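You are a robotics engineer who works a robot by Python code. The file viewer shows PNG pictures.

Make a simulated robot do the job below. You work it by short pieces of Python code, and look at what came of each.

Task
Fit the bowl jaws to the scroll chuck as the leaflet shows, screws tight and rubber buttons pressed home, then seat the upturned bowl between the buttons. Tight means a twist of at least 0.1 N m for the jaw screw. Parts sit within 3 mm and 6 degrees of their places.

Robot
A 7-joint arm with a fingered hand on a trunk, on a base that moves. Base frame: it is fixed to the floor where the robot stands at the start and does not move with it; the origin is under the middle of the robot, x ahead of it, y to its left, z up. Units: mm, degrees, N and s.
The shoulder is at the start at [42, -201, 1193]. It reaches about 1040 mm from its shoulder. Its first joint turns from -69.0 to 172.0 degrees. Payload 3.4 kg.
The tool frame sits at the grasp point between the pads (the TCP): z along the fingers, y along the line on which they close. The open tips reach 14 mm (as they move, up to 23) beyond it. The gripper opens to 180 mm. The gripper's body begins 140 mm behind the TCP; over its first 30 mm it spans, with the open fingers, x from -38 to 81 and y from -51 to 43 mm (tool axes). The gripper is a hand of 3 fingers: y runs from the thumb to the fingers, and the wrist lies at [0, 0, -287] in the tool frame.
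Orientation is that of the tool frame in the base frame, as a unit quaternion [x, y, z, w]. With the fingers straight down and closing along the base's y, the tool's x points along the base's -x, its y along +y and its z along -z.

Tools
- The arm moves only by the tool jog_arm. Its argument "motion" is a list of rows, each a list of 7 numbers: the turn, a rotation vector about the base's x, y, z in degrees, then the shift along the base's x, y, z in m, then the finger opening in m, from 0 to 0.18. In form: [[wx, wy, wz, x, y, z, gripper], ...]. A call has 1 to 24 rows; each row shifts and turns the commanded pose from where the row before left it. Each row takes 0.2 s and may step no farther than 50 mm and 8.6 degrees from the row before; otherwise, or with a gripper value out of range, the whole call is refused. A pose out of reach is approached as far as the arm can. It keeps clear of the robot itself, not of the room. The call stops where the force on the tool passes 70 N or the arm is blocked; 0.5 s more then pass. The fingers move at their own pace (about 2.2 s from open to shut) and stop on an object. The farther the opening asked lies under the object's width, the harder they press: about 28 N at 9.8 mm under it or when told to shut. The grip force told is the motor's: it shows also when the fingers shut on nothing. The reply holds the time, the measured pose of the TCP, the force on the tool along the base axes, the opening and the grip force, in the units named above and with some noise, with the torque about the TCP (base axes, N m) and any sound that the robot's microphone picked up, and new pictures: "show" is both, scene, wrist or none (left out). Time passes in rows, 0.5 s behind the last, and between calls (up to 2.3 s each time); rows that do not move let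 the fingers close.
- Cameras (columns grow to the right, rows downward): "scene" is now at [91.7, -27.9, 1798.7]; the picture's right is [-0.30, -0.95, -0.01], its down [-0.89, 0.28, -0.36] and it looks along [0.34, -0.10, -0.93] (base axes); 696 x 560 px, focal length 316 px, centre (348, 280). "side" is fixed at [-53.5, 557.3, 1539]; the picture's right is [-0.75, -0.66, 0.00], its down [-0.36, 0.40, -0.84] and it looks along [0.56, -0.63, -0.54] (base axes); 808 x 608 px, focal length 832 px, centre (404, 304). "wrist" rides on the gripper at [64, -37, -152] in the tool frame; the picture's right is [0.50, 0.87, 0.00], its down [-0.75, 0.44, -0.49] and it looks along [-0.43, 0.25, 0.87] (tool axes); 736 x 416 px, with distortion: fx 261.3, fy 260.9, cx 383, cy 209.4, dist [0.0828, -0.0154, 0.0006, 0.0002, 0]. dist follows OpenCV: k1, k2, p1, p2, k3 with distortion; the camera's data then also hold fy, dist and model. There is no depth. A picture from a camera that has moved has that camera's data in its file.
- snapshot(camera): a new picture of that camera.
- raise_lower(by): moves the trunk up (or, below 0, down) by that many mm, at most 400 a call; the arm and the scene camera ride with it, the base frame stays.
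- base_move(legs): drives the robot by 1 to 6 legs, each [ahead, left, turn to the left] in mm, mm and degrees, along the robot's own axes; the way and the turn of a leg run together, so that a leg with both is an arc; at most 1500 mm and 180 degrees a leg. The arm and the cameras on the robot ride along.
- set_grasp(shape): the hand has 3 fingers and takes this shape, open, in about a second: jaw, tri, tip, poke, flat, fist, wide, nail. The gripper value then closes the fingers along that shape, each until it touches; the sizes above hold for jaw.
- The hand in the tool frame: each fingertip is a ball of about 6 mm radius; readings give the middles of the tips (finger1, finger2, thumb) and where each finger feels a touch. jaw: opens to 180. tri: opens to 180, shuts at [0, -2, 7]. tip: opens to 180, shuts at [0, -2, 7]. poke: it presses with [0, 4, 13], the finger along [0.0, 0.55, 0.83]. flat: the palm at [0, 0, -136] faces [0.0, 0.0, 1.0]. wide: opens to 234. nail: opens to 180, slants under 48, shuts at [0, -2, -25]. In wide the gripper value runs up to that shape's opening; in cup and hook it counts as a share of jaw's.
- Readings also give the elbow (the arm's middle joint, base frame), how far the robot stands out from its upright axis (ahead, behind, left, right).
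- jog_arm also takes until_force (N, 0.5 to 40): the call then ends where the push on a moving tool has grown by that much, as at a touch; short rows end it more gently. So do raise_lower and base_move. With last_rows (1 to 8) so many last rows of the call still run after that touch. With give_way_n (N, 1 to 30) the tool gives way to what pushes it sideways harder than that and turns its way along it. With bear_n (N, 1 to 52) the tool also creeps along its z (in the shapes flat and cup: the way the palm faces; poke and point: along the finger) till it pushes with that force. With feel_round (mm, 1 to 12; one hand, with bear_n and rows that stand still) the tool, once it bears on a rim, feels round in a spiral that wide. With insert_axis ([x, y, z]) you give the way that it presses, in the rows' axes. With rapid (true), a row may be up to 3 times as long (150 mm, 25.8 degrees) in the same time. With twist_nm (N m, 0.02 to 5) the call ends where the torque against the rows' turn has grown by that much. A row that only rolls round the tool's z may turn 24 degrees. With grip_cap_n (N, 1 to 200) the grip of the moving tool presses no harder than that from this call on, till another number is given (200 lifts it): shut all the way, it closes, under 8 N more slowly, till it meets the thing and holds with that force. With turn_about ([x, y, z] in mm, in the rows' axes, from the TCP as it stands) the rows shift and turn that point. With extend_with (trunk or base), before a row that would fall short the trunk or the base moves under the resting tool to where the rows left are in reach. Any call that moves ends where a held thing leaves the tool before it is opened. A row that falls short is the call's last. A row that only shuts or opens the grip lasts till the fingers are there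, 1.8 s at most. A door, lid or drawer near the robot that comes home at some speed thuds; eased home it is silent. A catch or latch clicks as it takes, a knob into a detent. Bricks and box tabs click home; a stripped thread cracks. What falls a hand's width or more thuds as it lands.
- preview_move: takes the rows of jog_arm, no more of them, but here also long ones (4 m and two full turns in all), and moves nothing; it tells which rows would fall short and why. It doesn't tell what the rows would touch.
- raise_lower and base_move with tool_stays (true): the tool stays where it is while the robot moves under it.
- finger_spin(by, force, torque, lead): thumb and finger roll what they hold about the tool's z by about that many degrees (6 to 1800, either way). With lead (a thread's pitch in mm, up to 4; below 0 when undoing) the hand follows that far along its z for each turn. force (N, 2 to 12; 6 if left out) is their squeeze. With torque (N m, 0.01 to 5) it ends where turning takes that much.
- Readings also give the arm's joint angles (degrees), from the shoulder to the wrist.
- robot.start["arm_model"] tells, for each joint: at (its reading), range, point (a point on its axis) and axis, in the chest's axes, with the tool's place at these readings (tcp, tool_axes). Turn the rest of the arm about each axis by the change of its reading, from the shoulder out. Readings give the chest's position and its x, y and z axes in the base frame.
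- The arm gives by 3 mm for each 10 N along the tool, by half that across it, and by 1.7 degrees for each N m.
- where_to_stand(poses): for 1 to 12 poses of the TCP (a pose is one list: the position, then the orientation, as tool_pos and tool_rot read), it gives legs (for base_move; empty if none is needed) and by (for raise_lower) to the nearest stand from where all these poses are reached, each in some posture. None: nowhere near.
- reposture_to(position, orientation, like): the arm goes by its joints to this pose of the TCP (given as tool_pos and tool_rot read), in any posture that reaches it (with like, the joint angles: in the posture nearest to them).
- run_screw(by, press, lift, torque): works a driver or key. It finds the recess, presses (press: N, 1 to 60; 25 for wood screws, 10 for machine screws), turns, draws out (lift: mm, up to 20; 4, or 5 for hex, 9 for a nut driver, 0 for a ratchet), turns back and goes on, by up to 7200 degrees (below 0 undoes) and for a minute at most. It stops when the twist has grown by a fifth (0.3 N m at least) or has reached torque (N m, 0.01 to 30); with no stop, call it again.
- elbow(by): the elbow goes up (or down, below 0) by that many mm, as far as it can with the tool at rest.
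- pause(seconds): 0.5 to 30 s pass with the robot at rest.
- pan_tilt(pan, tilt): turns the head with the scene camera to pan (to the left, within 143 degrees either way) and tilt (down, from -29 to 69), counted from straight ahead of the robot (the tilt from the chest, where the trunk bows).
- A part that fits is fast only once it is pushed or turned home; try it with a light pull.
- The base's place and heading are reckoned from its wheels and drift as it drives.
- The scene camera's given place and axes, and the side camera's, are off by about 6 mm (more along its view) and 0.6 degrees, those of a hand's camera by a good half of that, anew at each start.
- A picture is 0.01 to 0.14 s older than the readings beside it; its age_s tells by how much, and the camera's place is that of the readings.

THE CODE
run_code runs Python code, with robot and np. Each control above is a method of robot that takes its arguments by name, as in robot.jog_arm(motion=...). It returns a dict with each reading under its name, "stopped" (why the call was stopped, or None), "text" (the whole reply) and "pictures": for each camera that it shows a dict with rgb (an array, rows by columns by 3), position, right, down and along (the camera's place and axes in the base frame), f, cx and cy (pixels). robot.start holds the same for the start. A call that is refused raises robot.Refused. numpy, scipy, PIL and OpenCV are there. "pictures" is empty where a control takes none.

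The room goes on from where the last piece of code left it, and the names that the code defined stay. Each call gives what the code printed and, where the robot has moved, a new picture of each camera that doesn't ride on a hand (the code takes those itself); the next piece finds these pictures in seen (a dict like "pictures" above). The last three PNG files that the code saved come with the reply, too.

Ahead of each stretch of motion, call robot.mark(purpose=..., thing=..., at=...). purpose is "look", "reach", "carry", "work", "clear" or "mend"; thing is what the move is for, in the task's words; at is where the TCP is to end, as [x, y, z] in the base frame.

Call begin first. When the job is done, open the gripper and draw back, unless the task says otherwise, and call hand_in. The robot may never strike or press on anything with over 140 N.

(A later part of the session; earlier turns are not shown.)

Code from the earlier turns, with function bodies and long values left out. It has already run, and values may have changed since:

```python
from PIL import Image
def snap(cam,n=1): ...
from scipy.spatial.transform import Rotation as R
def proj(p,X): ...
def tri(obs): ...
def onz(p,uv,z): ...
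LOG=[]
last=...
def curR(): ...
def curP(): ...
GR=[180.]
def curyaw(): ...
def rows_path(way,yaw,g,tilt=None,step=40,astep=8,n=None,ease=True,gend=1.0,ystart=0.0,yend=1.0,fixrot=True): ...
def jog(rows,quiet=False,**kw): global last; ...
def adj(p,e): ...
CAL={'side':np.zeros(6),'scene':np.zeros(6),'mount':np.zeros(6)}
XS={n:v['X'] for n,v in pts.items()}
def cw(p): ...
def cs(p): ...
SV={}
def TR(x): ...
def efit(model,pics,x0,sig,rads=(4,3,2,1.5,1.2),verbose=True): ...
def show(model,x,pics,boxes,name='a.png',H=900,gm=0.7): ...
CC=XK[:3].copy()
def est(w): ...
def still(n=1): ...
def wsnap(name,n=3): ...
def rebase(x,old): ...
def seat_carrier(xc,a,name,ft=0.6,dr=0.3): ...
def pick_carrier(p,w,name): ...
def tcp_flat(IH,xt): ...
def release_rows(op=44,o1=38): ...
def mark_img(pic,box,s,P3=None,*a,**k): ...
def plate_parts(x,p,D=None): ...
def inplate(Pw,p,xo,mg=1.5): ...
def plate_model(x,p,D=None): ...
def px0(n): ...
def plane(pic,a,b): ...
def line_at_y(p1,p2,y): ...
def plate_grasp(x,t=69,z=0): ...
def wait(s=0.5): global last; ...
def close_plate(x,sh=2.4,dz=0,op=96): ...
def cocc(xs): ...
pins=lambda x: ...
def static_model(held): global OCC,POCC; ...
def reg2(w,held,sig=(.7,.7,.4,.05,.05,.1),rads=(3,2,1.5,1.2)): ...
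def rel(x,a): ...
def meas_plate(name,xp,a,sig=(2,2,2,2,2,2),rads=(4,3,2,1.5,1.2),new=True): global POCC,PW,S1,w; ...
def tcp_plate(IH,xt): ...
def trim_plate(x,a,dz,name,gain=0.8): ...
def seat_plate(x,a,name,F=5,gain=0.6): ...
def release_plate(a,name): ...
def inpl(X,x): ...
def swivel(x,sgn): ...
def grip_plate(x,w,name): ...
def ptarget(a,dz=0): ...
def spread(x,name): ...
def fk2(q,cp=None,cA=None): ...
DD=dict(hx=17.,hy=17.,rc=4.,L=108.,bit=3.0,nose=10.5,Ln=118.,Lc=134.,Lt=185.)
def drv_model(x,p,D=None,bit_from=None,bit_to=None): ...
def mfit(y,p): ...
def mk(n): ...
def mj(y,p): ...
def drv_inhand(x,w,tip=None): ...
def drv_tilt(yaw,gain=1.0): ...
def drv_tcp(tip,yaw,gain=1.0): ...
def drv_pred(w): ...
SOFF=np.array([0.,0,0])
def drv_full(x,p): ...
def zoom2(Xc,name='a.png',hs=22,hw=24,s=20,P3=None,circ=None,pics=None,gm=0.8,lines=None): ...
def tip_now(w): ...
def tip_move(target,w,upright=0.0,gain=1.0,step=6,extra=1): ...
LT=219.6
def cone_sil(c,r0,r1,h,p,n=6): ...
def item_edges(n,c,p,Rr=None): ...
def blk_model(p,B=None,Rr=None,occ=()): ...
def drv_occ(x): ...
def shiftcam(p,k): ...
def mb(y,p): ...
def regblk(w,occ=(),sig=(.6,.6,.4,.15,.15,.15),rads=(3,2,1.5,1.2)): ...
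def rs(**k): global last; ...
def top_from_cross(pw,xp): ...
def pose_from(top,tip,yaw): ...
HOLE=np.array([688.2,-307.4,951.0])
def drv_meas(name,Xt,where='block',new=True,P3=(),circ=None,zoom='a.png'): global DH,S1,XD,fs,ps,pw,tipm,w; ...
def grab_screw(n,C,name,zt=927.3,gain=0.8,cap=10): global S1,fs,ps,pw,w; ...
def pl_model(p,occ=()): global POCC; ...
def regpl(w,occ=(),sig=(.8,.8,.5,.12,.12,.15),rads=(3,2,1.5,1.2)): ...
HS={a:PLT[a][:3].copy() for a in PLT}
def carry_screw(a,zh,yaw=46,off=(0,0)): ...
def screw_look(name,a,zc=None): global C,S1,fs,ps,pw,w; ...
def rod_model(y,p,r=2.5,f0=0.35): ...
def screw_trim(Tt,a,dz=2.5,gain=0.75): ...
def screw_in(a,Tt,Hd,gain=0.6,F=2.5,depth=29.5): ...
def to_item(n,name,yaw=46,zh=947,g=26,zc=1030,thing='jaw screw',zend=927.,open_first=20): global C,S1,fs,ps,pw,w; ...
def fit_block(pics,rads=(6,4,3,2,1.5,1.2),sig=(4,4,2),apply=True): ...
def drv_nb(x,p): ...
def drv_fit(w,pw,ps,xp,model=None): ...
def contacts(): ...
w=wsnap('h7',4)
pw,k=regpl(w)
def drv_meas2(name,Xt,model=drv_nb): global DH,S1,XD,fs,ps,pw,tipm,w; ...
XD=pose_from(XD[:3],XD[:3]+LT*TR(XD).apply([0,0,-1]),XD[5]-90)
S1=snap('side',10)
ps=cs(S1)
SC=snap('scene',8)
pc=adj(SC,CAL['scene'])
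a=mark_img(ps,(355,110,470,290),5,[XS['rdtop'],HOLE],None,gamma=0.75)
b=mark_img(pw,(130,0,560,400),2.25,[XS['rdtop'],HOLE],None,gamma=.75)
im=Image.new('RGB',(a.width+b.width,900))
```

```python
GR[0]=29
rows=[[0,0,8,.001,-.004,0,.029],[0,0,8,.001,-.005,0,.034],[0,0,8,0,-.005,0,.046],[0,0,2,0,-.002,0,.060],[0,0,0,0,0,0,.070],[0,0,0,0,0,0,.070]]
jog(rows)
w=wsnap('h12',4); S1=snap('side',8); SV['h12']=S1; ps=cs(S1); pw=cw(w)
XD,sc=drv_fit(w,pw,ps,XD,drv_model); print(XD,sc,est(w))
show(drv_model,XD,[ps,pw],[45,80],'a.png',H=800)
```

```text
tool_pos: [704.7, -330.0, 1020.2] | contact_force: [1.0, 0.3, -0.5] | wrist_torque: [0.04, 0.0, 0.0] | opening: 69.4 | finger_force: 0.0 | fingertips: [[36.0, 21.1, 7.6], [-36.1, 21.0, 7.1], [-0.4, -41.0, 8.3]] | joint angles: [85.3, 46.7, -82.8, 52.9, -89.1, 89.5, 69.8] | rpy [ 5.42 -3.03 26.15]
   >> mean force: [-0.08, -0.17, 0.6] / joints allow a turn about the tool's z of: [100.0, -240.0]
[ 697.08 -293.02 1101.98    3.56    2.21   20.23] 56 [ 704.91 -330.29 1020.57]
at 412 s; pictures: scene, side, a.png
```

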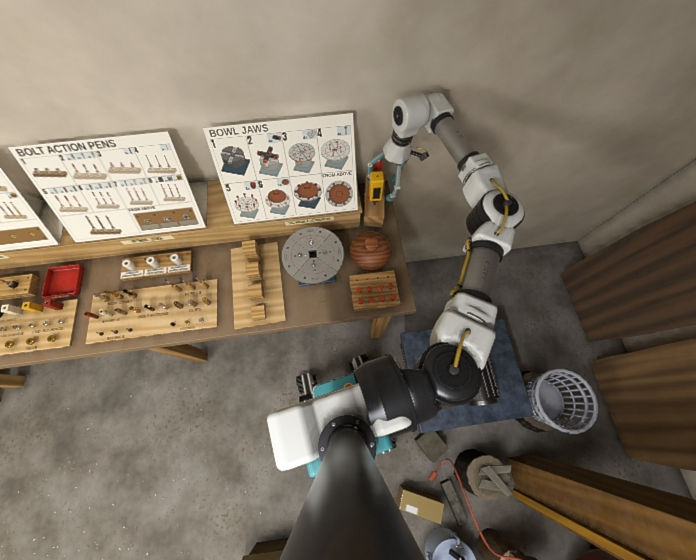

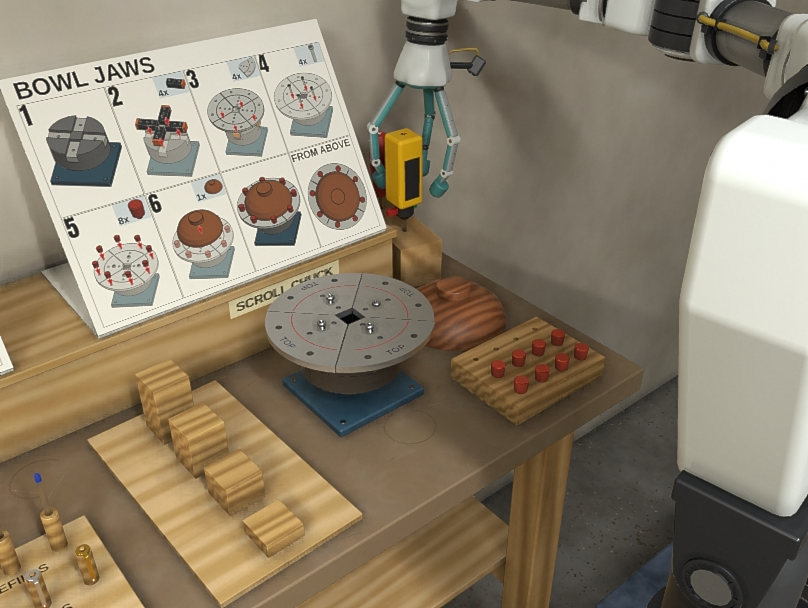

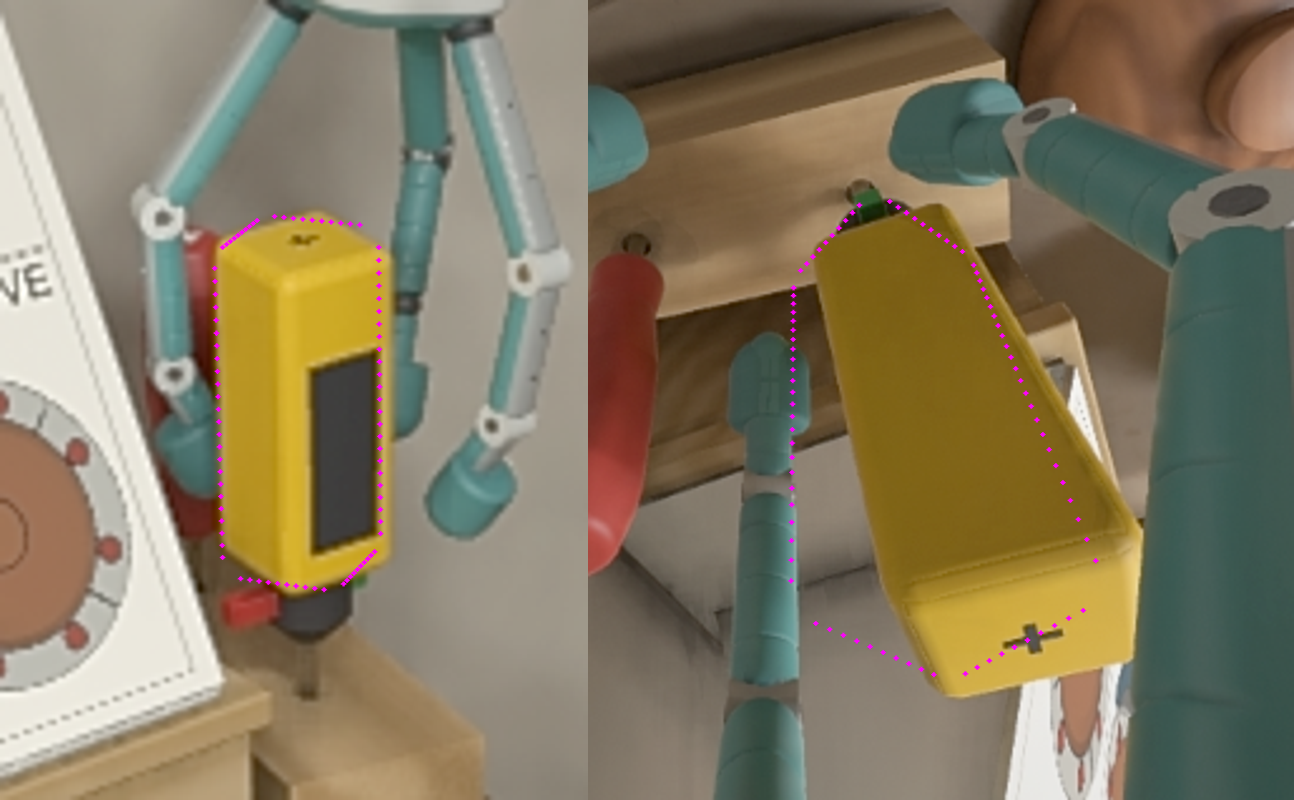

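```python
print({k:v for k,v in last.items() if k not in('pictures','text')})
w=wsnap('re1',4); S1=snap('side',8); ps=cs(S1); pw=cw(w)
Image.fromarray(w['rgb']).resize((1472,832),Image.LANCZOS).save('a.png')
uv=proj(ps,np.array([692,-291,1030.])); print(uv)
Image.fromarray(S1['rgb']).crop((int(uv[0])-130,int(uv[1])-120,int(uv[0])+130,int(uv[1])+140)).resize((1040,1040),Image.LANCZOS).save('b.png')
```

```text
{'stopped': None, 'clock': 411.7, 'tool_pos': [704.7, -330.0, 1020.2], 'tool_rot': [-0.227, 0.972, 0.052, 0.015], 'contact_force': [1.0, 0.3, -0.5], 'mean force': [-0.08, -0.17, 0.6], 'wrist_torque': [0.04, 0.0, 0.0], 'opening': 69.4, 'finger_force': 0.0, 'shape': 'jaw', 'fingertips': [[36.0, 21.1, 7.6], [-36.1, 21.0, 7.1], [-0.4, -41.0, 8.3]], 'joint angles': [85.3, 46.7, -82.8, 52.9, -89.1, 89.5, 69.8], 'elbow': [348.7, -423.0, 1301.5], "joints allow a turn about the tool's z of": [100.0, -240.0], 'trunk travel left (down, up)': [-430.0, 112.0], 'robot x, y, heading': [39.4, 33.9, -0.1], 'stands out': [715.0, 287.0, 267.0, 540.0], 'chest position': [47.0, 26.9, 1323.4], 'chest axes': [[0.9999, 0.0004, -0.011], [-0.0003, 1.0, 0.0053], [0.011, -0.0053, 0.9999]], 'head pan, tilt': [-17.4, 68.8]}
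[403.91 180.81]
at 412 s; pictures: a.png, b.png
```

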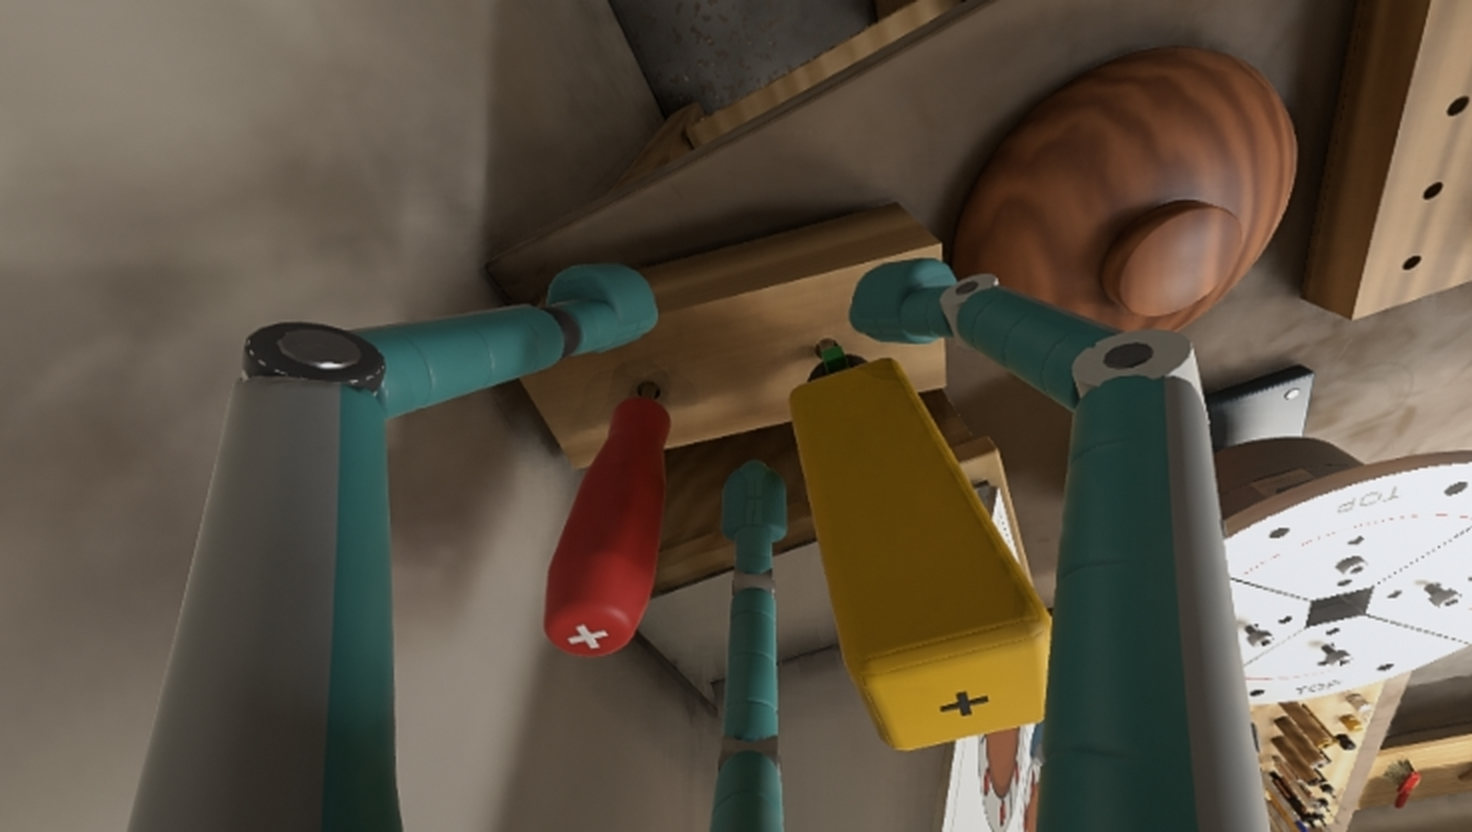

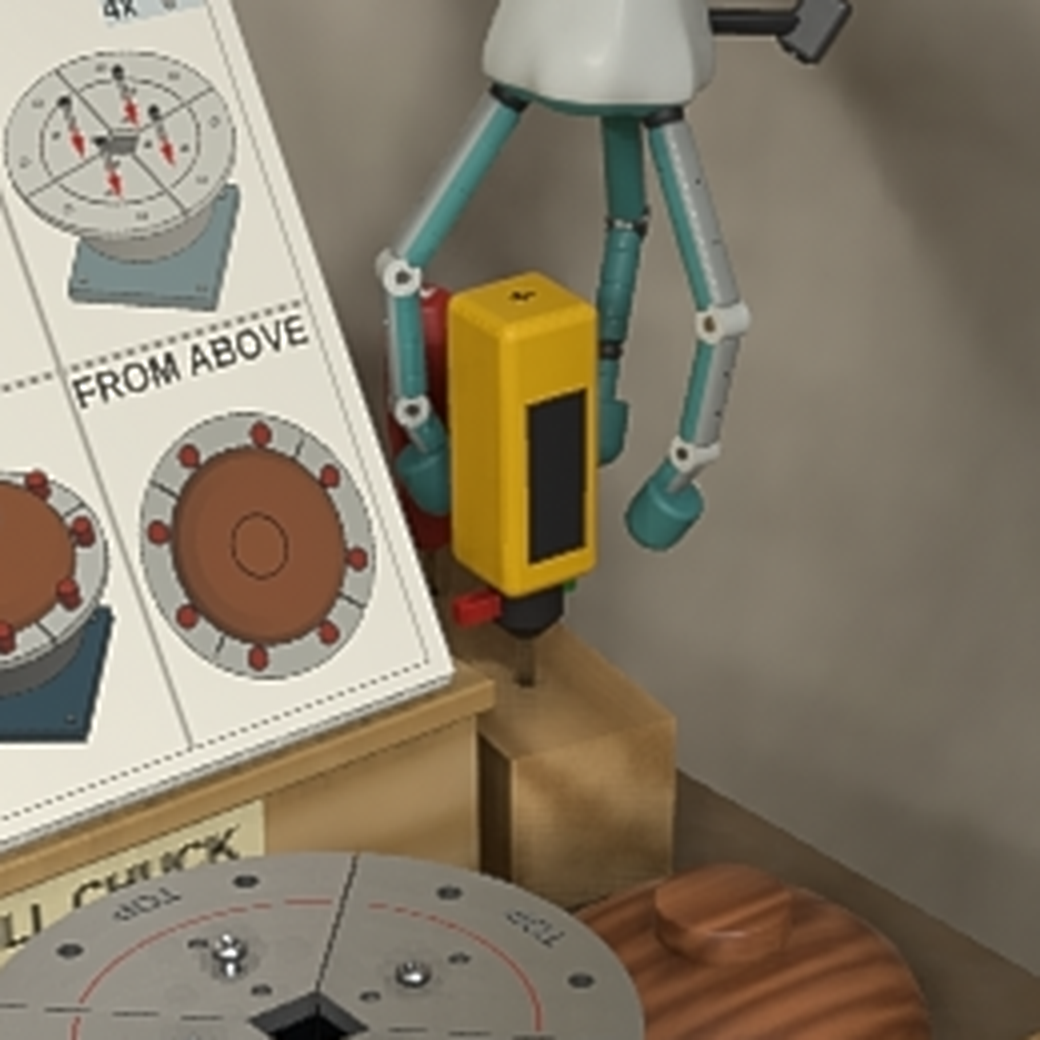

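```python
u0,v0=int(uv[0])-130,int(uv[1])-120
top,e=tri([(pw,(964/2,703/2)),(ps,(u0+523/4,v0+296/4))]); print('top',top,e, onz(pw,(964/2,703/2),1106.5), onz(ps,(u0+523/4,v0+296/4),1106.5))
hole,e=tri([(pw,(825/2,349/2)),(ps,(u0+526/4,v0+684/4))]); print('hole',hole,e,onz(pw,(825/2,349/2),951),onz(ps,(u0+526/4,v0+684/4),951))
print('SOFF',SOFF,'DD',DD)
for yw in (-10,-17,-25):
    x0=pose_from(np.r_[top[:2],1106.5],np.r_[hole[:2],951],yw)
    x=efit(drv_nb,[ps,pw],x0,[1,1,1,2,2,3],rads=(6,4,3,2,1.5,1.2),verbose=False); print(yw,x)
XD=x
show(drv_nb,XD,[ps,pw],[35,60],'b.png',H=800)
print('red',onz(pw,(587/2,636/2),1076),onz(pw,(648/2,392/2),951))
```

```text
top [ 686.4  -284.38 1106.09] [0.1, 0.1] [ 686.28 -285.14 1106.5 ] [ 685.58 -283.51 1106.5 ]
hole [ 689.79 -289.45  948.02] [0.1, 0.1] [ 689.5  -290.96  951.  ] [ 685.91 -285.23  951.  ]
SOFF [0. 0. 0.] DD {'hx': 20.4, 'hy': 20.55, 'rc': 4.8, 'L': 107.2, 'bit': 3.0, 'nose': 10.5, 'Ln': 118.0, 'Lc': 134.0, 'Lt': 185.0}
-10 [ 686.76 -283.65 1105.59   -1.95   -1.62  -14.94]
-17 [ 686.76 -283.65 1105.58   -1.96   -1.63  -15.01]
-25 [ 687.78 -282.81 1105.24   -1.78   -2.35  -25.27]
red [ 768.42 -320.4  1076.  ] [ 769.12 -319.85  951.  ]
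at 412 s; pictures: b.png
```

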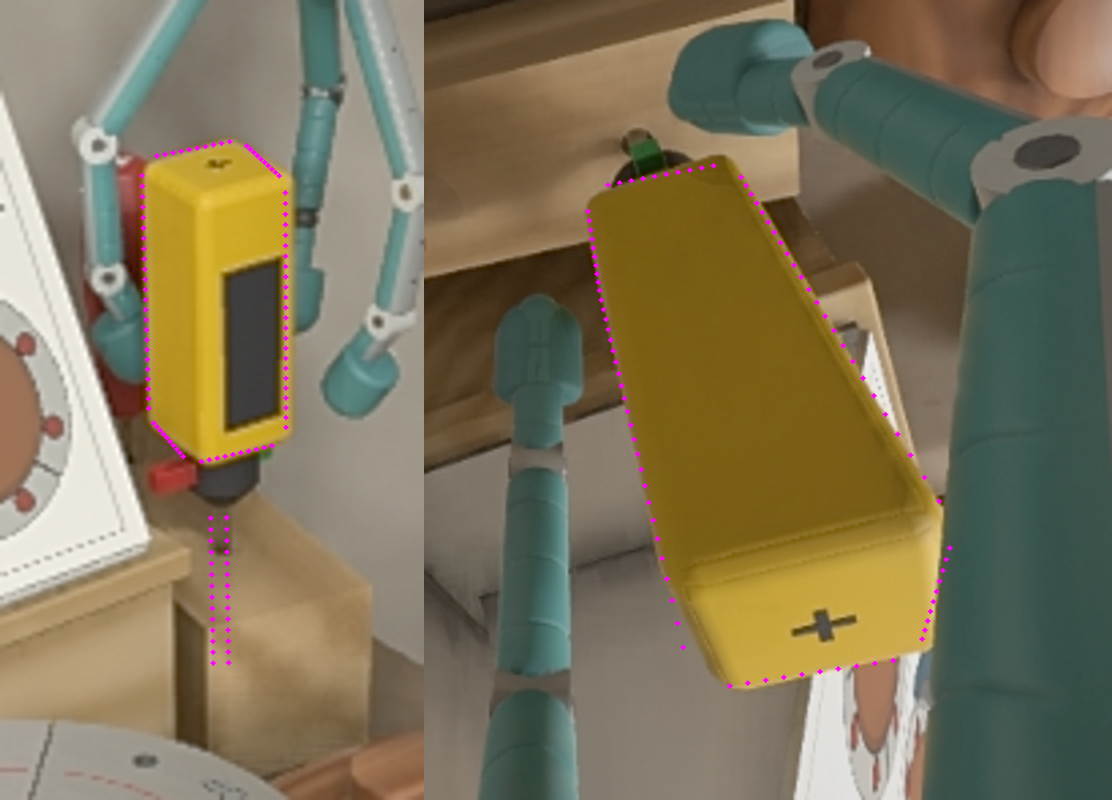

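```python
HOLE=np.array([689.8,-289.5,951.]); RED=np.array([768.8,-320.1,1076.])
print(len(LOG))
for i,l in enumerate(LOG[-32:]):
    print(len(LOG)-32+i, l.get('clock'), l.get('tool_pos'), 'F',l.get('contact_force'),'T',l.get('wrist_torque'),'op',l.get('opening'),l.get('finger_force'),'stop',l.get('stopped'), l.get('sound'), l.get('touch'))
for l in LOG:
    if 'screw' in l.get('text','') or 'motor' in l.get('text','').lower() or 'hum' in l.get('text',''): print('---',l['clock'],l['text'][:700])
```

```text
141
109 309.6 [546.2, 20.2, 1011.9] F [0.0, 0.1, -0.8] T [0.05, -0.02, -0.01] op 6.1 4.4 stop None None [[4.4, 1.4, 7.6], [-3.9, 1.6, 8.1], [-0.1, -5.3, 8.0]]
110 310.2 [546.8, 19.7, 1009.3] F [0.1, 1.0, 0.6] T [0.01, 0.02, -0.01] op 6.2 4.7 stop None None [[3.8, 2.1, 7.7], [-4.6, 2.5, 7.7], [0.1, -5.1, 7.5]]
111 312.1 [547.4, 18.2, 1019.7] F [0.5, -0.6, -0.2] T [-0.01, 0.04, -0.01] op 25.5 0.0 stop None None None
112 315.6 [432.7, -177.6, 946.8] F [-1.2, 0.3, 0.1] T [0.01, -0.01, 0.02] op 25.5 0.2 stop None None None
113 317.3 [433.8, -176.7, 927.8] F [-0.4, -0.4, 0.5] T [0.04, -0.03, -0.02] op 17.2 0.1 stop None None None
114 318.4 [433.7, -176.7, 927.9] F [0.8, 0.0, 0.2] T [-0.01, 0.01, -0.02] op 7.4 4.6 stop None None [[4.7, 2.2, 8.1], [-4.4, 1.4, 7.6], [0.3, -5.8, 6.6]]
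115 321.9 [536.3, -60.2, 1044.4] F [0.1, 0.5, 0.5] T [0.02, -0.05, 0.0] op 8.0 4.4 stop None None [[3.1, 2.7, 8.0], [-4.7, 2.3, 7.2], [0.3, -5.7, 7.7]]
116 323.1 [531.3, -58.5, 1040.8] F [-0.4, 0.4, 0.2] T [0.0, -0.01, 0.01] op 7.3 4.5 stop None None [[4.0, 3.6, 9.0], [-5.3, 3.4, 7.9], [-0.2, -5.0, 6.8]]
117 327.4 [532.1, -59.3, 1008.1] F [1.4, -1.5, 0.7] T [-0.02, 0.01, 0.01] op 8.7 4.4 stop stopped in row 13: the force on the tool changed by as much as was asked; the commanded pose now lies on the row's line, as far along as the tool got None [[5.0, 2.3, 7.2], [-3.3, 1.7, 6.9], [-0.3, -7.2, 7.6]]
118 329.3 [531.2, -57.4, 1019.8] F [0.0, 0.0, -0.4] T [0.0, 0.0, -0.01] op 26.9 0.1 stop None None None
119 331.8 [440.7, -143.2, 947.0] F [0.0, 0.4, -0.1] T [0.01, 0.01, -0.01] op 27.0 0.1 stop None None None
120 333.4 [438.5, -141.6, 927.1] F [0.7, -0.4, 0.0] T [0.01, -0.03, 0.0] op 19.3 0.2 stop None None None
121 334.7 [438.6, -141.7, 927.1] F [0.7, 0.5, -0.3] T [0.0, -0.02, 0.03] op 9.8 4.6 stop None None [[5.3, 1.6, 6.2], [-4.0, 2.7, 7.3], [-0.6, -6.2, 7.4]]
122 338.4 [499.5, -13.3, 1043.0] F [0.3, 0.3, 1.5] T [0.05, 0.0, -0.01] op 5.4 4.1 stop None None [[2.0, 1.6, 6.1], [-2.2, 0.9, 6.2], [0.1, -2.7, 5.8]]
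123 339.6 [500.2, -12.0, 1032.6] F [-0.1, -0.6, -0.2] T [-0.03, 0.01, -0.02] op 5.5 4.9 stop None None [[1.8, 1.3, 5.6], [-1.8, 0.5, 6.0], [-0.1, -2.5, 6.4]]
124 340.2 [499.5, -12.9, 1030.3] F [-0.2, -0.7, 0.1] T [0.0, -0.02, -0.02] op 5.5 4.6 stop None None [[2.2, 1.1, 5.7], [-1.9, 0.0, 5.9], [-1.0, -2.5, 6.2]]
125 343.2 [499.3, -13.4, 1012.3] F [-0.5, -0.3, -0.6] T [0.01, -0.02, -0.04] op 5.4 4.4 stop None None [[2.1, 1.0, 6.0], [-1.6, 0.7, 5.8], [0.1, -2.1, 6.6]]
126 345.4 [499.8, -11.9, 1037.5] F [0.5, 1.3, 0.4] T [0.04, -0.01, 0.0] op 31.9 0.1 stop None None None
127 348.4 [690.3, -302.8, 1133.5] F [-0.6, 0.9, -0.2] T [0.01, 0.01, 0.02] op 74.8 0.2 stop None None None
128 351.3 [689.0, -301.2, 1025.8] F [0.7, -0.5, 0.6] T [-0.02, 0.02, -0.01] op 59.2 0.0 stop None None None
129 352.7 [689.7, -301.7, 1024.6] F [-1.1, -1.8, 0.2] T [0.03, 0.0, 0.01] op 45.9 27.6 stop None None [[21.0, 12.7, 7.4], [-21.5, 13.1, 6.3], [0.3, -23.6, 4.9]]
130 357.6 [533.8, -57.2, 1158.3] F [0.1, 0.8, -3.5] T [0.01, 0.0, -0.03] op 44.5 27.9 stop None None [[21.1, 14.9, 6.2], [-20.3, 14.4, 7.2], [0.0, -20.9, 5.2]]
131 358.8 [534.3, -57.6, 1147.2] F [-0.7, 0.1, -3.8] T [-0.02, 0.02, -0.01] op 43.6 27.8 stop None None [[20.9, 15.7, 6.7], [-21.3, 13.9, 6.4], [-0.6, -20.9, 6.2]]
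132 359.5 [534.2, -58.4, 1145.5] F [-0.1, 0.1, -3.8] T [-0.03, 0.01, 0.0] op 43.6 27.6 stop None None [[20.8, 14.7, 6.6], [-21.3, 14.2, 7.3], [0.1, -20.9, 6.3]]
133 360.1 [532.2, -59.7, 1145.9] F [-0.1, -0.7, -3.4] T [0.01, -0.01, 0.01] op 43.6 27.8 stop None None [[21.2, 15.2, 6.3], [-20.6, 13.6, 6.9], [-1.2, -21.0, 5.3]]
134 396.5 [547.5, -59.0, 1125.0] F [1.2, 2.1, -4.4] T [0.05, -0.29, -0.02] op 30.7 28.5 stop it turns freely and follows no thread None [[15.2, -18.4, -2.4], [0.9, 22.9, 2.3], [2.5, -9.6, 1.0]]
135 398.1 [550.4, -59.4, 1146.3] F [-0.1, -0.4, -4.0] T [-0.01, -0.05, -0.02] op 29.6 28.3 stop None None [[15.0, -19.5, -4.0], [1.7, 23.6, 1.5], [2.2, -9.1, 0.9]]
136 402.1 [705.5, -314.5, 1094.6] F [-0.7, 0.0, -3.9] T [-0.05, -0.04, -0.01] op 28.9 28.7 stop None None [[15.1, -20.8, -4.0], [2.0, 22.5, 1.6], [1.8, -8.1, 0.7]]
137 406.7 [706.7, -314.4, 1016.6] F [1.6, -1.5, -3.3] T [-0.11, -0.1, 0.01] op 29.2 27.8 stop stopped in row 20: the force on the tool changed by as much as was asked; the commanded pose now lies on the row's line, as far along as the tool got None [[15.3, -20.0, -3.8], [2.1, 21.7, 2.2], [1.6, -8.3, 1.2]]
138 407.6 [706.8, -314.4, 1016.6] F [2.1, 0.3, -1.9] T [-0.04, -0.19, 0.0] op 28.5 27.8 stop None None [[14.7, -19.6, -5.2], [1.9, 22.6, 1.4], [2.5, -8.2, 2.0]]
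139 409.7 [702.9, -314.6, 1020.3] F [-0.2, -2.6, 0.4] T [0.04, -0.11, 0.03] op 29.1 20.5 stop stopped in row 8: the held thing left the tool; the commanded pose is now the measured one None [[19.1, -3.9, -5.0], [-16.9, 13.8, 5.5], [1.3, -1.7, 0.1]]
140 411.7 [704.7, -330.0, 1020.2] F [1.0, 0.3, -0.5] T [0.04, 0.0, 0.0] op 69.4 0.0 stop None None None
at 412 s; pictures: none, as the robot has not moved
```

```python
print(LOG[134]); 
S1=snap('side',12); ps=cs(S1)
uv=proj(ps,np.array([*CC[:2],995.])); u0,v0=int(uv[0])-50,int(uv[1])-35
Image.fromarray(S1['rgb']).crop((u0,v0,u0+100,v0+70)).resize((1400,980),Image.BICUBIC).save('a.png')
print({a:(proj(ps,np.array(HS[a]))-[u0,v0])*14 for a in HS})
```

```text
{'stopped': 'it turns freely and follows no thread', 'text': 'clock: 396.5\ntool_pos: [547.5, -59.0, 1125.0]\ntool_rot: [-0.085, 0.996, 0.013, 0.012]\ncontact_force: [1.2, 2.1, -4.4]\nwrist_torque: [0.05, -0.29, -0.02]\nopening: 30.7\nfinger_force: 28.5\nshape: jaw\nfingertips: [[17.4, -22.5, -3.2], [-1.0, 24.9, 2.5], [-0.1, -11.1, 0.8]]\ntouch: [[15.2, -18.4, -2.4], [0.9, 22.9, 2.3], [2.5, -9.6, 1.0]]\njoint angles: [95.1, 38.2, -82.9, 96.2, -85.7, 97.5, 138.7]\nelbow: [383.0, -380.9, 1352.8]\ntrunk travel left (down, up): [-430.0, 112.0]\nrobot x, y, heading: [39.4, 33.9, -0.1]\nstands out: [609.0, 287.0, 267.0, 494.0]\nchest position: [47.3, 30.2, 1324.5]\nchest axes: [[0.9999, 0.0003, -0.0115], [-0.0003, 1.0, 0.0036], [0.0115, -0.0036, 0.9999]]\nhead pan, tilt: [-17.4, 68.8]\nturned: 0.0\nstopped: it turns freely and follows no thread', 'clock': 396.5, 'tool_pos': [547.5, -59.0, 1125.0], 'tool_rot': [-0.085, 0.996, 0.013, 0.012], 'contact_force': [1.2, 2.1, -4.4], 'wrist_torque': [0.05, -0.29, -0.02], 'opening': 30.7, 'finger_force': 28.5, 'shape': 'jaw', 'fingertips':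 [[17.4, -22.5, -3.2], [-1.0, 24.9, 2.5], [-0.1, -11.1, 0.8]], 'touch': [[15.2, -18.4, -2.4], [0.9, 22.9, 2.3], [2.5, -9.6, 1.0]], 'joint angles': [95.1, 38.2, -82.9, 96.2, -85.7, 97.5, 138.7], 'elbow': [383.0, -380.9, 1352.8], 'trunk travel left (down, up)': [-430.0, 112.0], 'robot x, y, heading': [39.4, 33.9, -0.1], 'stands out': [609.0, 287.0, 267.0, 494.0], 'chest position': [47.3, 30.2, 1324.5], 'chest axes': [[0.9999, 0.0003, -0.0115], [-0.0003, 1.0, 0.0036], [0.0115, -0.0036, 0.9999]], 'head pan, tilt': [-17.4, 68.8], 'turned': 0.0}
{0: array([445.51, 324.04]), 180: array([1001.38,  721.67]), 270: array([1080.48,  359.47]), 90: array([329.91, 683.76])}
at 412 s; pictures: a.png
```

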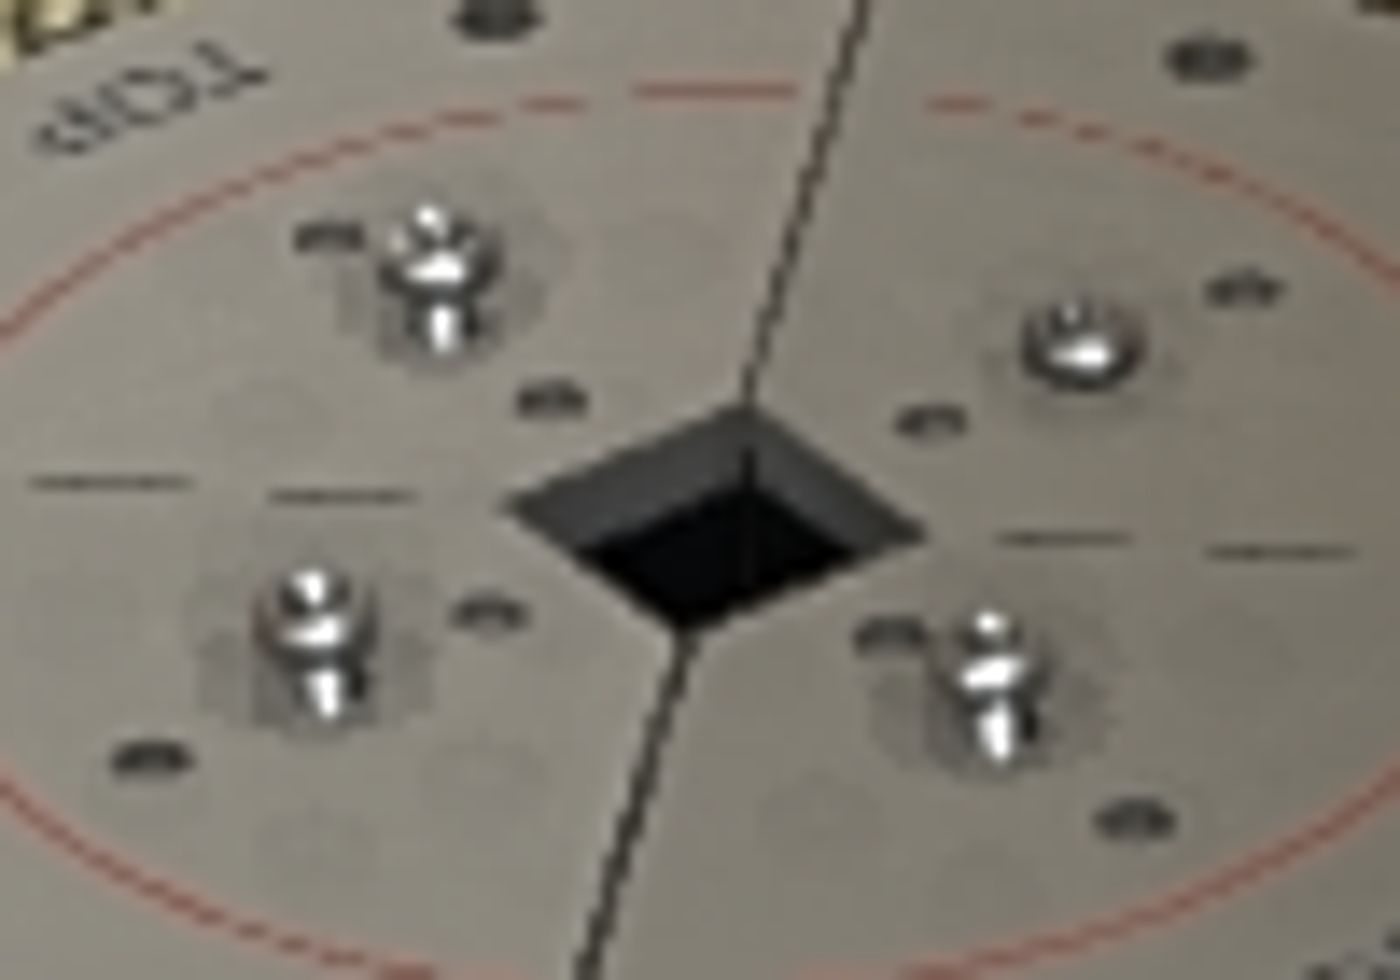

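```python
axd=TR(XD).apply([0,0,-1]); G=XD[:3]+axd*((XD[2]-1025)/-axd[2]); print('grip centre',G,'axis',axd,'offset est-tool',est(w)-w['tool_pos'])
Tl=R.from_rotvec(np.cross([0,0,-1.],axd))
Gc=G-(est(w)-w['tool_pos'])
rows=rows_path([[693,-312,1022],Gc],XD[5],88,tilt=Tl,step=10,astep=6,gend=0.25)
def boxd(P):
    q=TR(XD).inv().apply(P-XD[:3]); d=np.abs(q[:2])-(20.5-4.8); return np.linalg.norm(np.maximum(d,0))+min(max(d),0)-4.8
P=curP().copy();Rr=curR()
for r in rows:
    P=P+np.array(r[3:6])*1000; Rr=R.from_rotvec(r[:3],degrees=True)*Rr; rad=r[6]*500+6
    tips=[P+Rr.apply([rad*np.cos(a),rad*np.sin(a),7]) for a in np.radians([30,150,270])]
    kn=[P+Rr.apply([88*np.cos(a),88*np.sin(a),-75]) for a in np.radians([30,150,270])]
    print(P.round(0),round(r[6]*1000),[round(boxd(t)) for t in tips],[round(np.linalg.norm((t-RED)[:2])) for t in tips],kn[1].round(0))
```

```text
grip centre [ 689.7  -286.48 1025.  ] axis [ 0.02 -0.05 -1.  ] offset est-tool [ 0.21 -0.29  0.37]
[ 704. -328. 1020.] 77 [25, 18, 59] [109, 48, 67] [ 755. -265. 1103.]
[ 701. -325. 1021.] 83 [21, 18, 59] [114, 49, 71] [ 758. -265. 1102.]
[ 699. -321. 1021.] 88 [17, 20, 57] [119, 49, 75] [ 761. -266. 1102.]
[ 696. -316. 1022.] 88 [15, 20, 53] [121, 49, 79] [ 763. -266. 1101.]
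[ 693. -312. 1022.] 88 [16, 20, 49] [124, 49, 84] [ 765. -268. 1101.]
[ 692. -307. 1022.] 88 [18, 22, 45] [125, 48, 87] [ 769. -269. 1100.]
[ 692. -302. 1023.] 88 [20, 23, 41] [126, 48, 89] [ 771. -270. 1100.]
[ 691. -297. 1024.] 88 [21, 24, 37] [128, 48, 93] [ 773. -272. 1100.]
[ 690. -292. 1024.] 88 [22, 24, 34] [129, 48, 96] [ 775. -273. 1101.]
[ 690. -288. 1024.] 88 [24, 24, 31] [130, 48, 100] [ 775. -275. 1101.]
[ 689. -286. 1025.] 88 [25, 24, 29] [131, 48, 101] [ 775. -275. 1101.]
at 412 s; pictures: none, as the robot has not moved
```

```python
robot.mark(purpose='mend',thing='electric driver, gripped anew after it twisted in the fingers',at=[float(v) for v in G])
rows=rows_path([[692,-312,1022],Gc],XD[5],88,tilt=Tl,step=10,astep=6,gend=0.25)
for r,g in zip(rows[-3:],(80,72,64)): r[6]=g/1000
jog(rows)
w=wsnap('re2',4); S1=snap('side',8); ps=cs(S1); pw=cw(w)
XD0=XD.copy(); XD,sc=drv_fit(w,pw,ps,XD0,drv_nb); print(XD0,'\n',XD,sc)
axd=TR(XD).apply([0,0,-1]); G=XD[:3]+axd*((XD[2]-1025)/-axd[2]); print('G',G,'est',est(w),'in tool',curR().inv().apply(G-est(w)),'axis in tool',curR().inv().apply(axd),'yaw',curyaw())
show(drv_nb,XD,[ps,pw],[45,70],'b.png',H=800)
```

```text
tool_pos: [689.0, -286.2, 1023.6] | contact_force: [1.0, -0.3, -0.9] | wrist_torque: [-0.03, -0.01, -0.02] | opening: 62.1 | finger_force: 0.0 | fingertips: [[33.0, 18.9, 6.1], [-31.9, 19.1, 7.2], [-0.2, -38.3, 7.8]] | joint angles: [87.2, 45.6, -84.9, 65.1, -96.3, 91.0, 134.8] | rpy [ -1.61  -2.24 -25.51]
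   >> joints allow a turn about the tool's z of: [40.0, -300.0]
[ 687.78 -282.81 1105.24   -1.78   -2.35  -25.27] 
 [ 691.06 -292.48 1105.99    0.98    1.15  -12.03] 146
G [ 689.76 -290.78 1025.  ] est [ 689.34 -286.2  1023.94] in tool [-2.39 -3.98 -0.86] axis in tool [0.06 0.04 1.  ] yaw -25.511005599869343
at 414 s; pictures: scene, side, b.png
```

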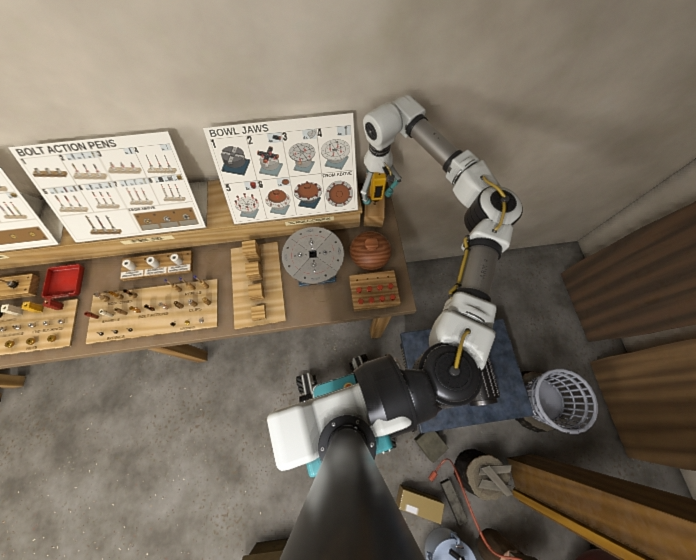

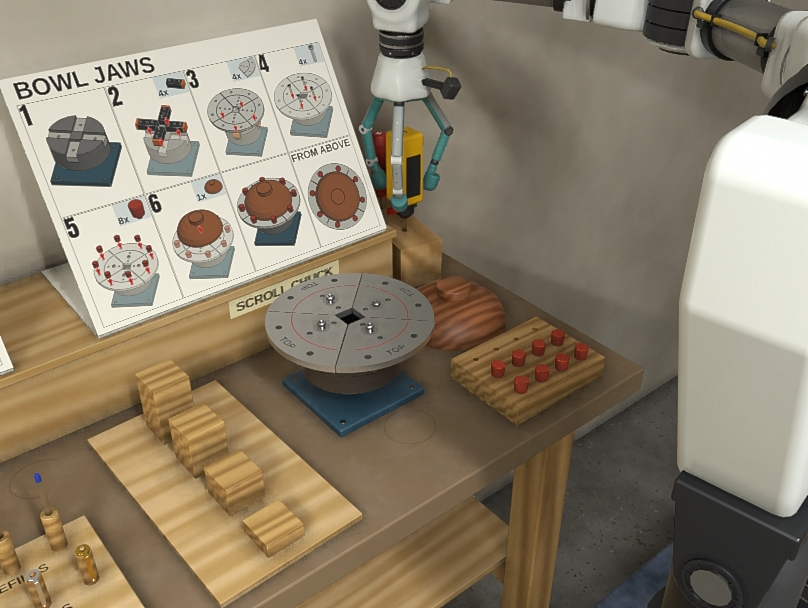

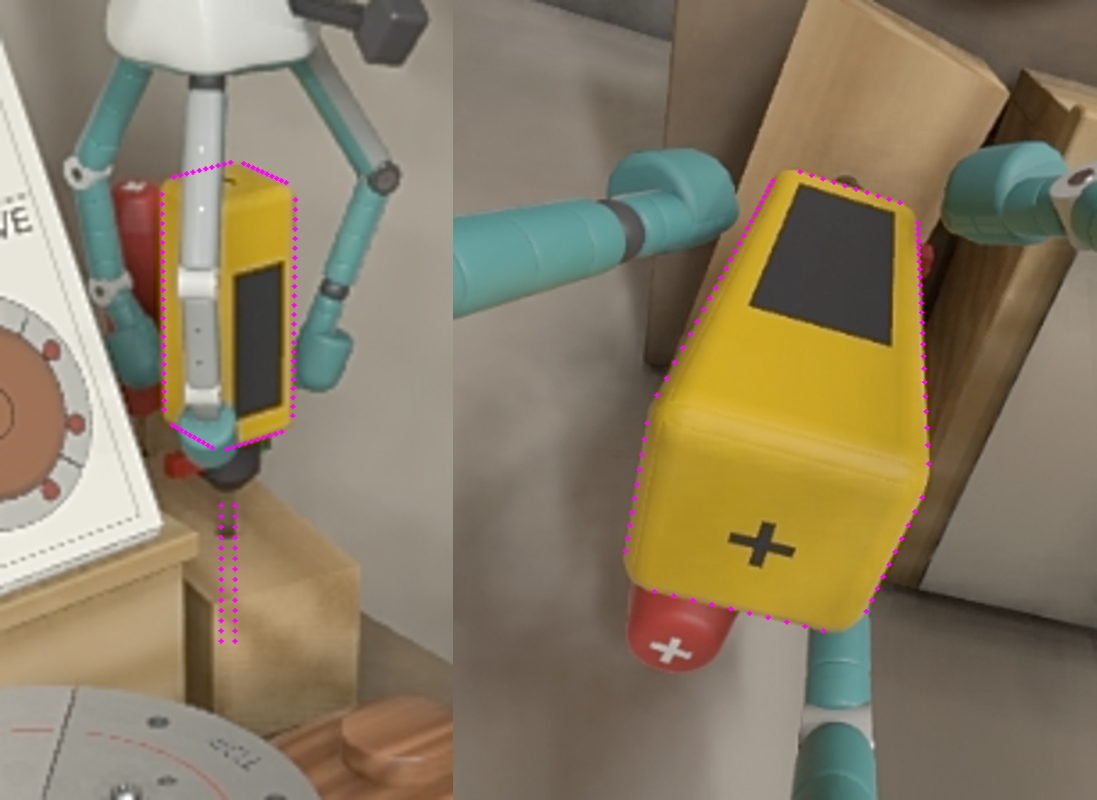

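```python
for X in (np.array([686.76,-283.65,1105.59,-1.95,-1.62,-14.94]),XD):
    a=TR(X).apply([0,0,-1]); print([ (X[:3]+a*((X[2]-z)/-a[2])).round(1).tolist() for z in (1018,951,920,887)])
axd=TR(XD).apply([0,0,-1]); G=XD[:3]+axd*((XD[2]-1025)/-axd[2])
Gt=np.array([689.6,-289.9,1025.])
robot.mark(purpose='reach',thing='electric driver',at=[float(v) for v in Gt])
rows=rows_path([Gt-(est(w)-w['tool_pos'])],XD[5],56,step=3,astep=4)
jog(rows+still(0))
jog([[0,0,0,0,0,0,0.030]]+[[0,0,0,0,0,0,0.030]]*2,grip_cap_n=14)
w=wsnap('re3',4); S1=snap('side',8); ps=cs(S1); pw=cw(w)
XD,sc=drv_fit(w,pw,ps,XD,drv_nb); DH=drv_inhand(XD,w); print(XD,sc,DH['tip'],DH['top']); contacts()
show(drv_nb,XD,[ps,pw],[45,70],'b.png',H=800)
```

```text
[[688.4, -287.2, 1018.0], [689.6, -289.9, 951.0], [690.2, -291.1, 920.0], [690.8, -292.4, 887.0]]
[[689.6, -290.6, 1018.0], [688.6, -289.2, 951.0], [688.1, -288.6, 920.0], [687.5, -287.9, 887.0]]
tool_pos: [688.6, -289.7, 1024.9] | contact_force: [-0.1, 0.4, 0.6] | wrist_torque: [0.0, -0.04, -0.01] | opening: 55.2 | finger_force: 0.0 | fingertips: [[29.6, 18.1, 8.3], [-30.4, 16.3, 6.5], [1.1, -36.1, 7.6]] | joint angles: [86.8, 45.4, -84.2, 62.4, -94.1, 91.7, 118.9] | rpy [ -0.24   0.09 -12.17]
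   >> joints allow a turn about the tool's z of: [50.0, -290.0]
tool_pos: [688.6, -289.7, 1025.1] | contact_force: [0.5, -0.2, -0.2] | wrist_torque: [0.01, -0.01, -0.03] | opening: 45.5 | finger_force: 13.8 | fingertips: [[24.2, 13.2, 6.1], [-25.1, 13.5, 6.9], [0.5, -26.6, 6.6]] | joint angles: [86.8, 45.5, -84.2, 62.6, -94.1, 91.7, 119.0] | rpy [ -0.11  -0.01 -12.17]
   >> mean force: [0.12, 0.03, 0.0] / touch: [[20.5, 12.4, 6.6], [-21.3, 14.2, 7.4], [-0.5, -21.2, 6.0]] / joints allow a turn about the tool's z of: [50.0, -290.0]
[ 689.09 -292.1  1106.42    1.3     0.16  -14.3 ] 118 [ -0.15   2.93 138.22] [ -0.61  -2.5  -81.31]
touches in driver frame [[-21.4, 11.9, -88.3], [20.3, 15.3, -89.1], [0.8, -20.8, -86.8]] rel yaw -2.1
at 418 s; pictures: scene, side, b.png
```

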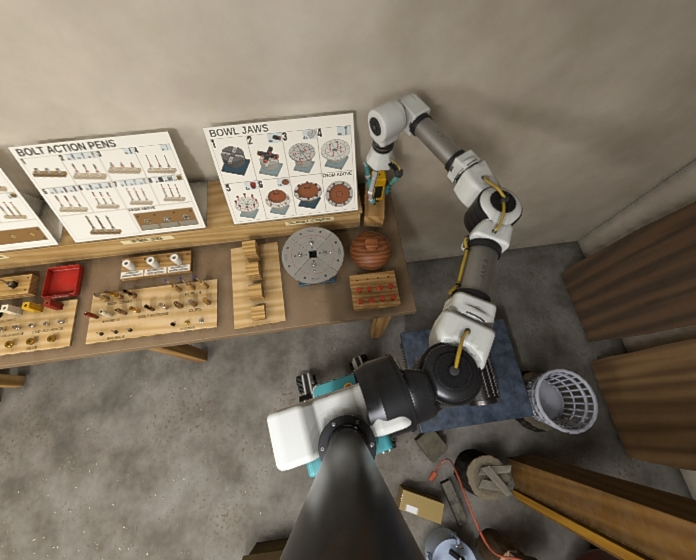

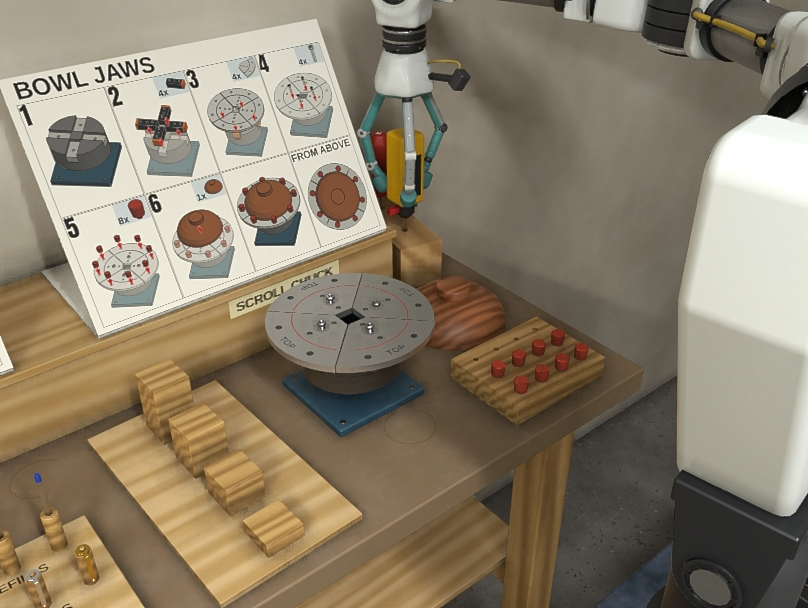

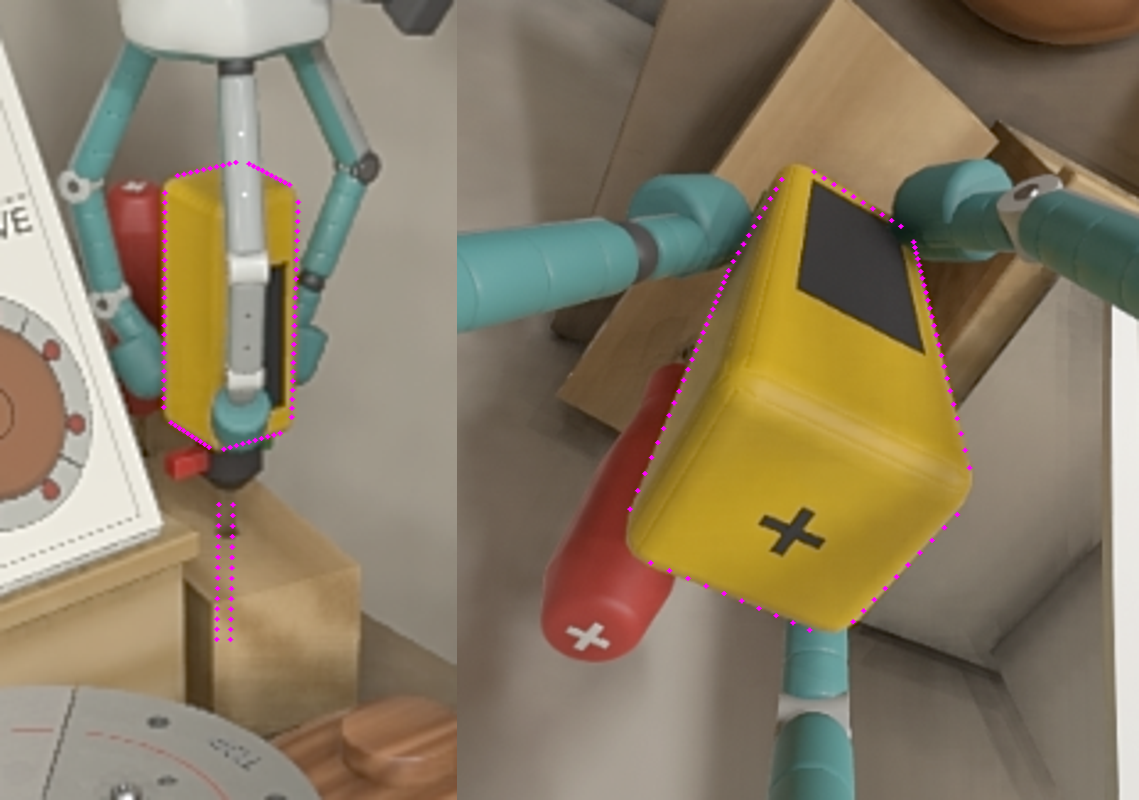

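```python
P0=curP().copy(); Ht=np.array(HS[270])+[0,0,3.7]
DH['tip']=np.array([0,0,138.2]); DH['top']=np.array([0,0,-81.3]); DH['ax']=np.array([0,0,1.])
Tg=np.r_[Ht[:2],Ht[2]+138.2+12]
robot.mark(purpose='carry',thing='electric driver to the first jaw screw',at=[float(v) for v in Tg])
r1=rows_path([P0+[0,0,78]],None,GR[0],step=22,ease=False)
r1=[[0,0,0,0,0,d/1000,GR[0]/1000] for d in (6,14,20,22,22)]
Ps=P0+[0,0,84]
way=[Ps+[-6,2,25],[650,-258,1158],[590,-160,1170],[545,-75,1165],Tg]
# build the second part from the lifted pose
_c=last['tool_pos']; last['tool_pos']=list(Ps); r2=rows_path(way,120,GR[0],step=32,astep=8,ystart=0.08); last['tool_pos']=_c
print(len(r1),len(r2),np.array(r2)[:,3:6].sum(0)*1000+Ps)
jog(r1+r2+still(1))
drv_meas('t270a',Ht,'chuck'); contacts()
```

```text
5 20 [ 534.1   -59.27 1147.43]
tool_pos: [534.7, -58.9, 1147.0] | contact_force: [0.5, -0.2, -3.6] | wrist_torque: [0.0, -0.02, 0.0] | opening: 45.4 | finger_force: 14.1 | fingertips: [[23.9, 13.4, 5.4], [-24.9, 14.9, 6.4], [0.3, -23.8, 5.8]] | joint angles: [97.3, 37.1, -82.5, 96.1, -83.3, 101.0, 29.9] | rpy [  0.02  -0.26 120.  ]
   >> touch: [[21.3, 14.4, 6.4], [-20.9, 15.0, 6.8], [0.2, -21.6, 6.2]] / joints allow a turn about the tool's z of: [140.0, -200.0]
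view [ 0.21 -0.1   0.13  0.1   0.    0.14] 
driver [ 536.1   -58.61 1229.45    0.88    0.32  119.66] score 163 in hand [  2.03   2.   137.46] [ -0.16  -1.31 -82.11] 
tip [ 533.79  -61.34 1009.88] tip-target [-0.31 -2.07 12.65]
touches in driver frame [[-20.7, 14.2, -88.9], [21.5, 15.1, -88.9], [0.6, -21.6, -88.0]] rel yaw -0.3
at 425 s; pictures: scene, side, a.png
```

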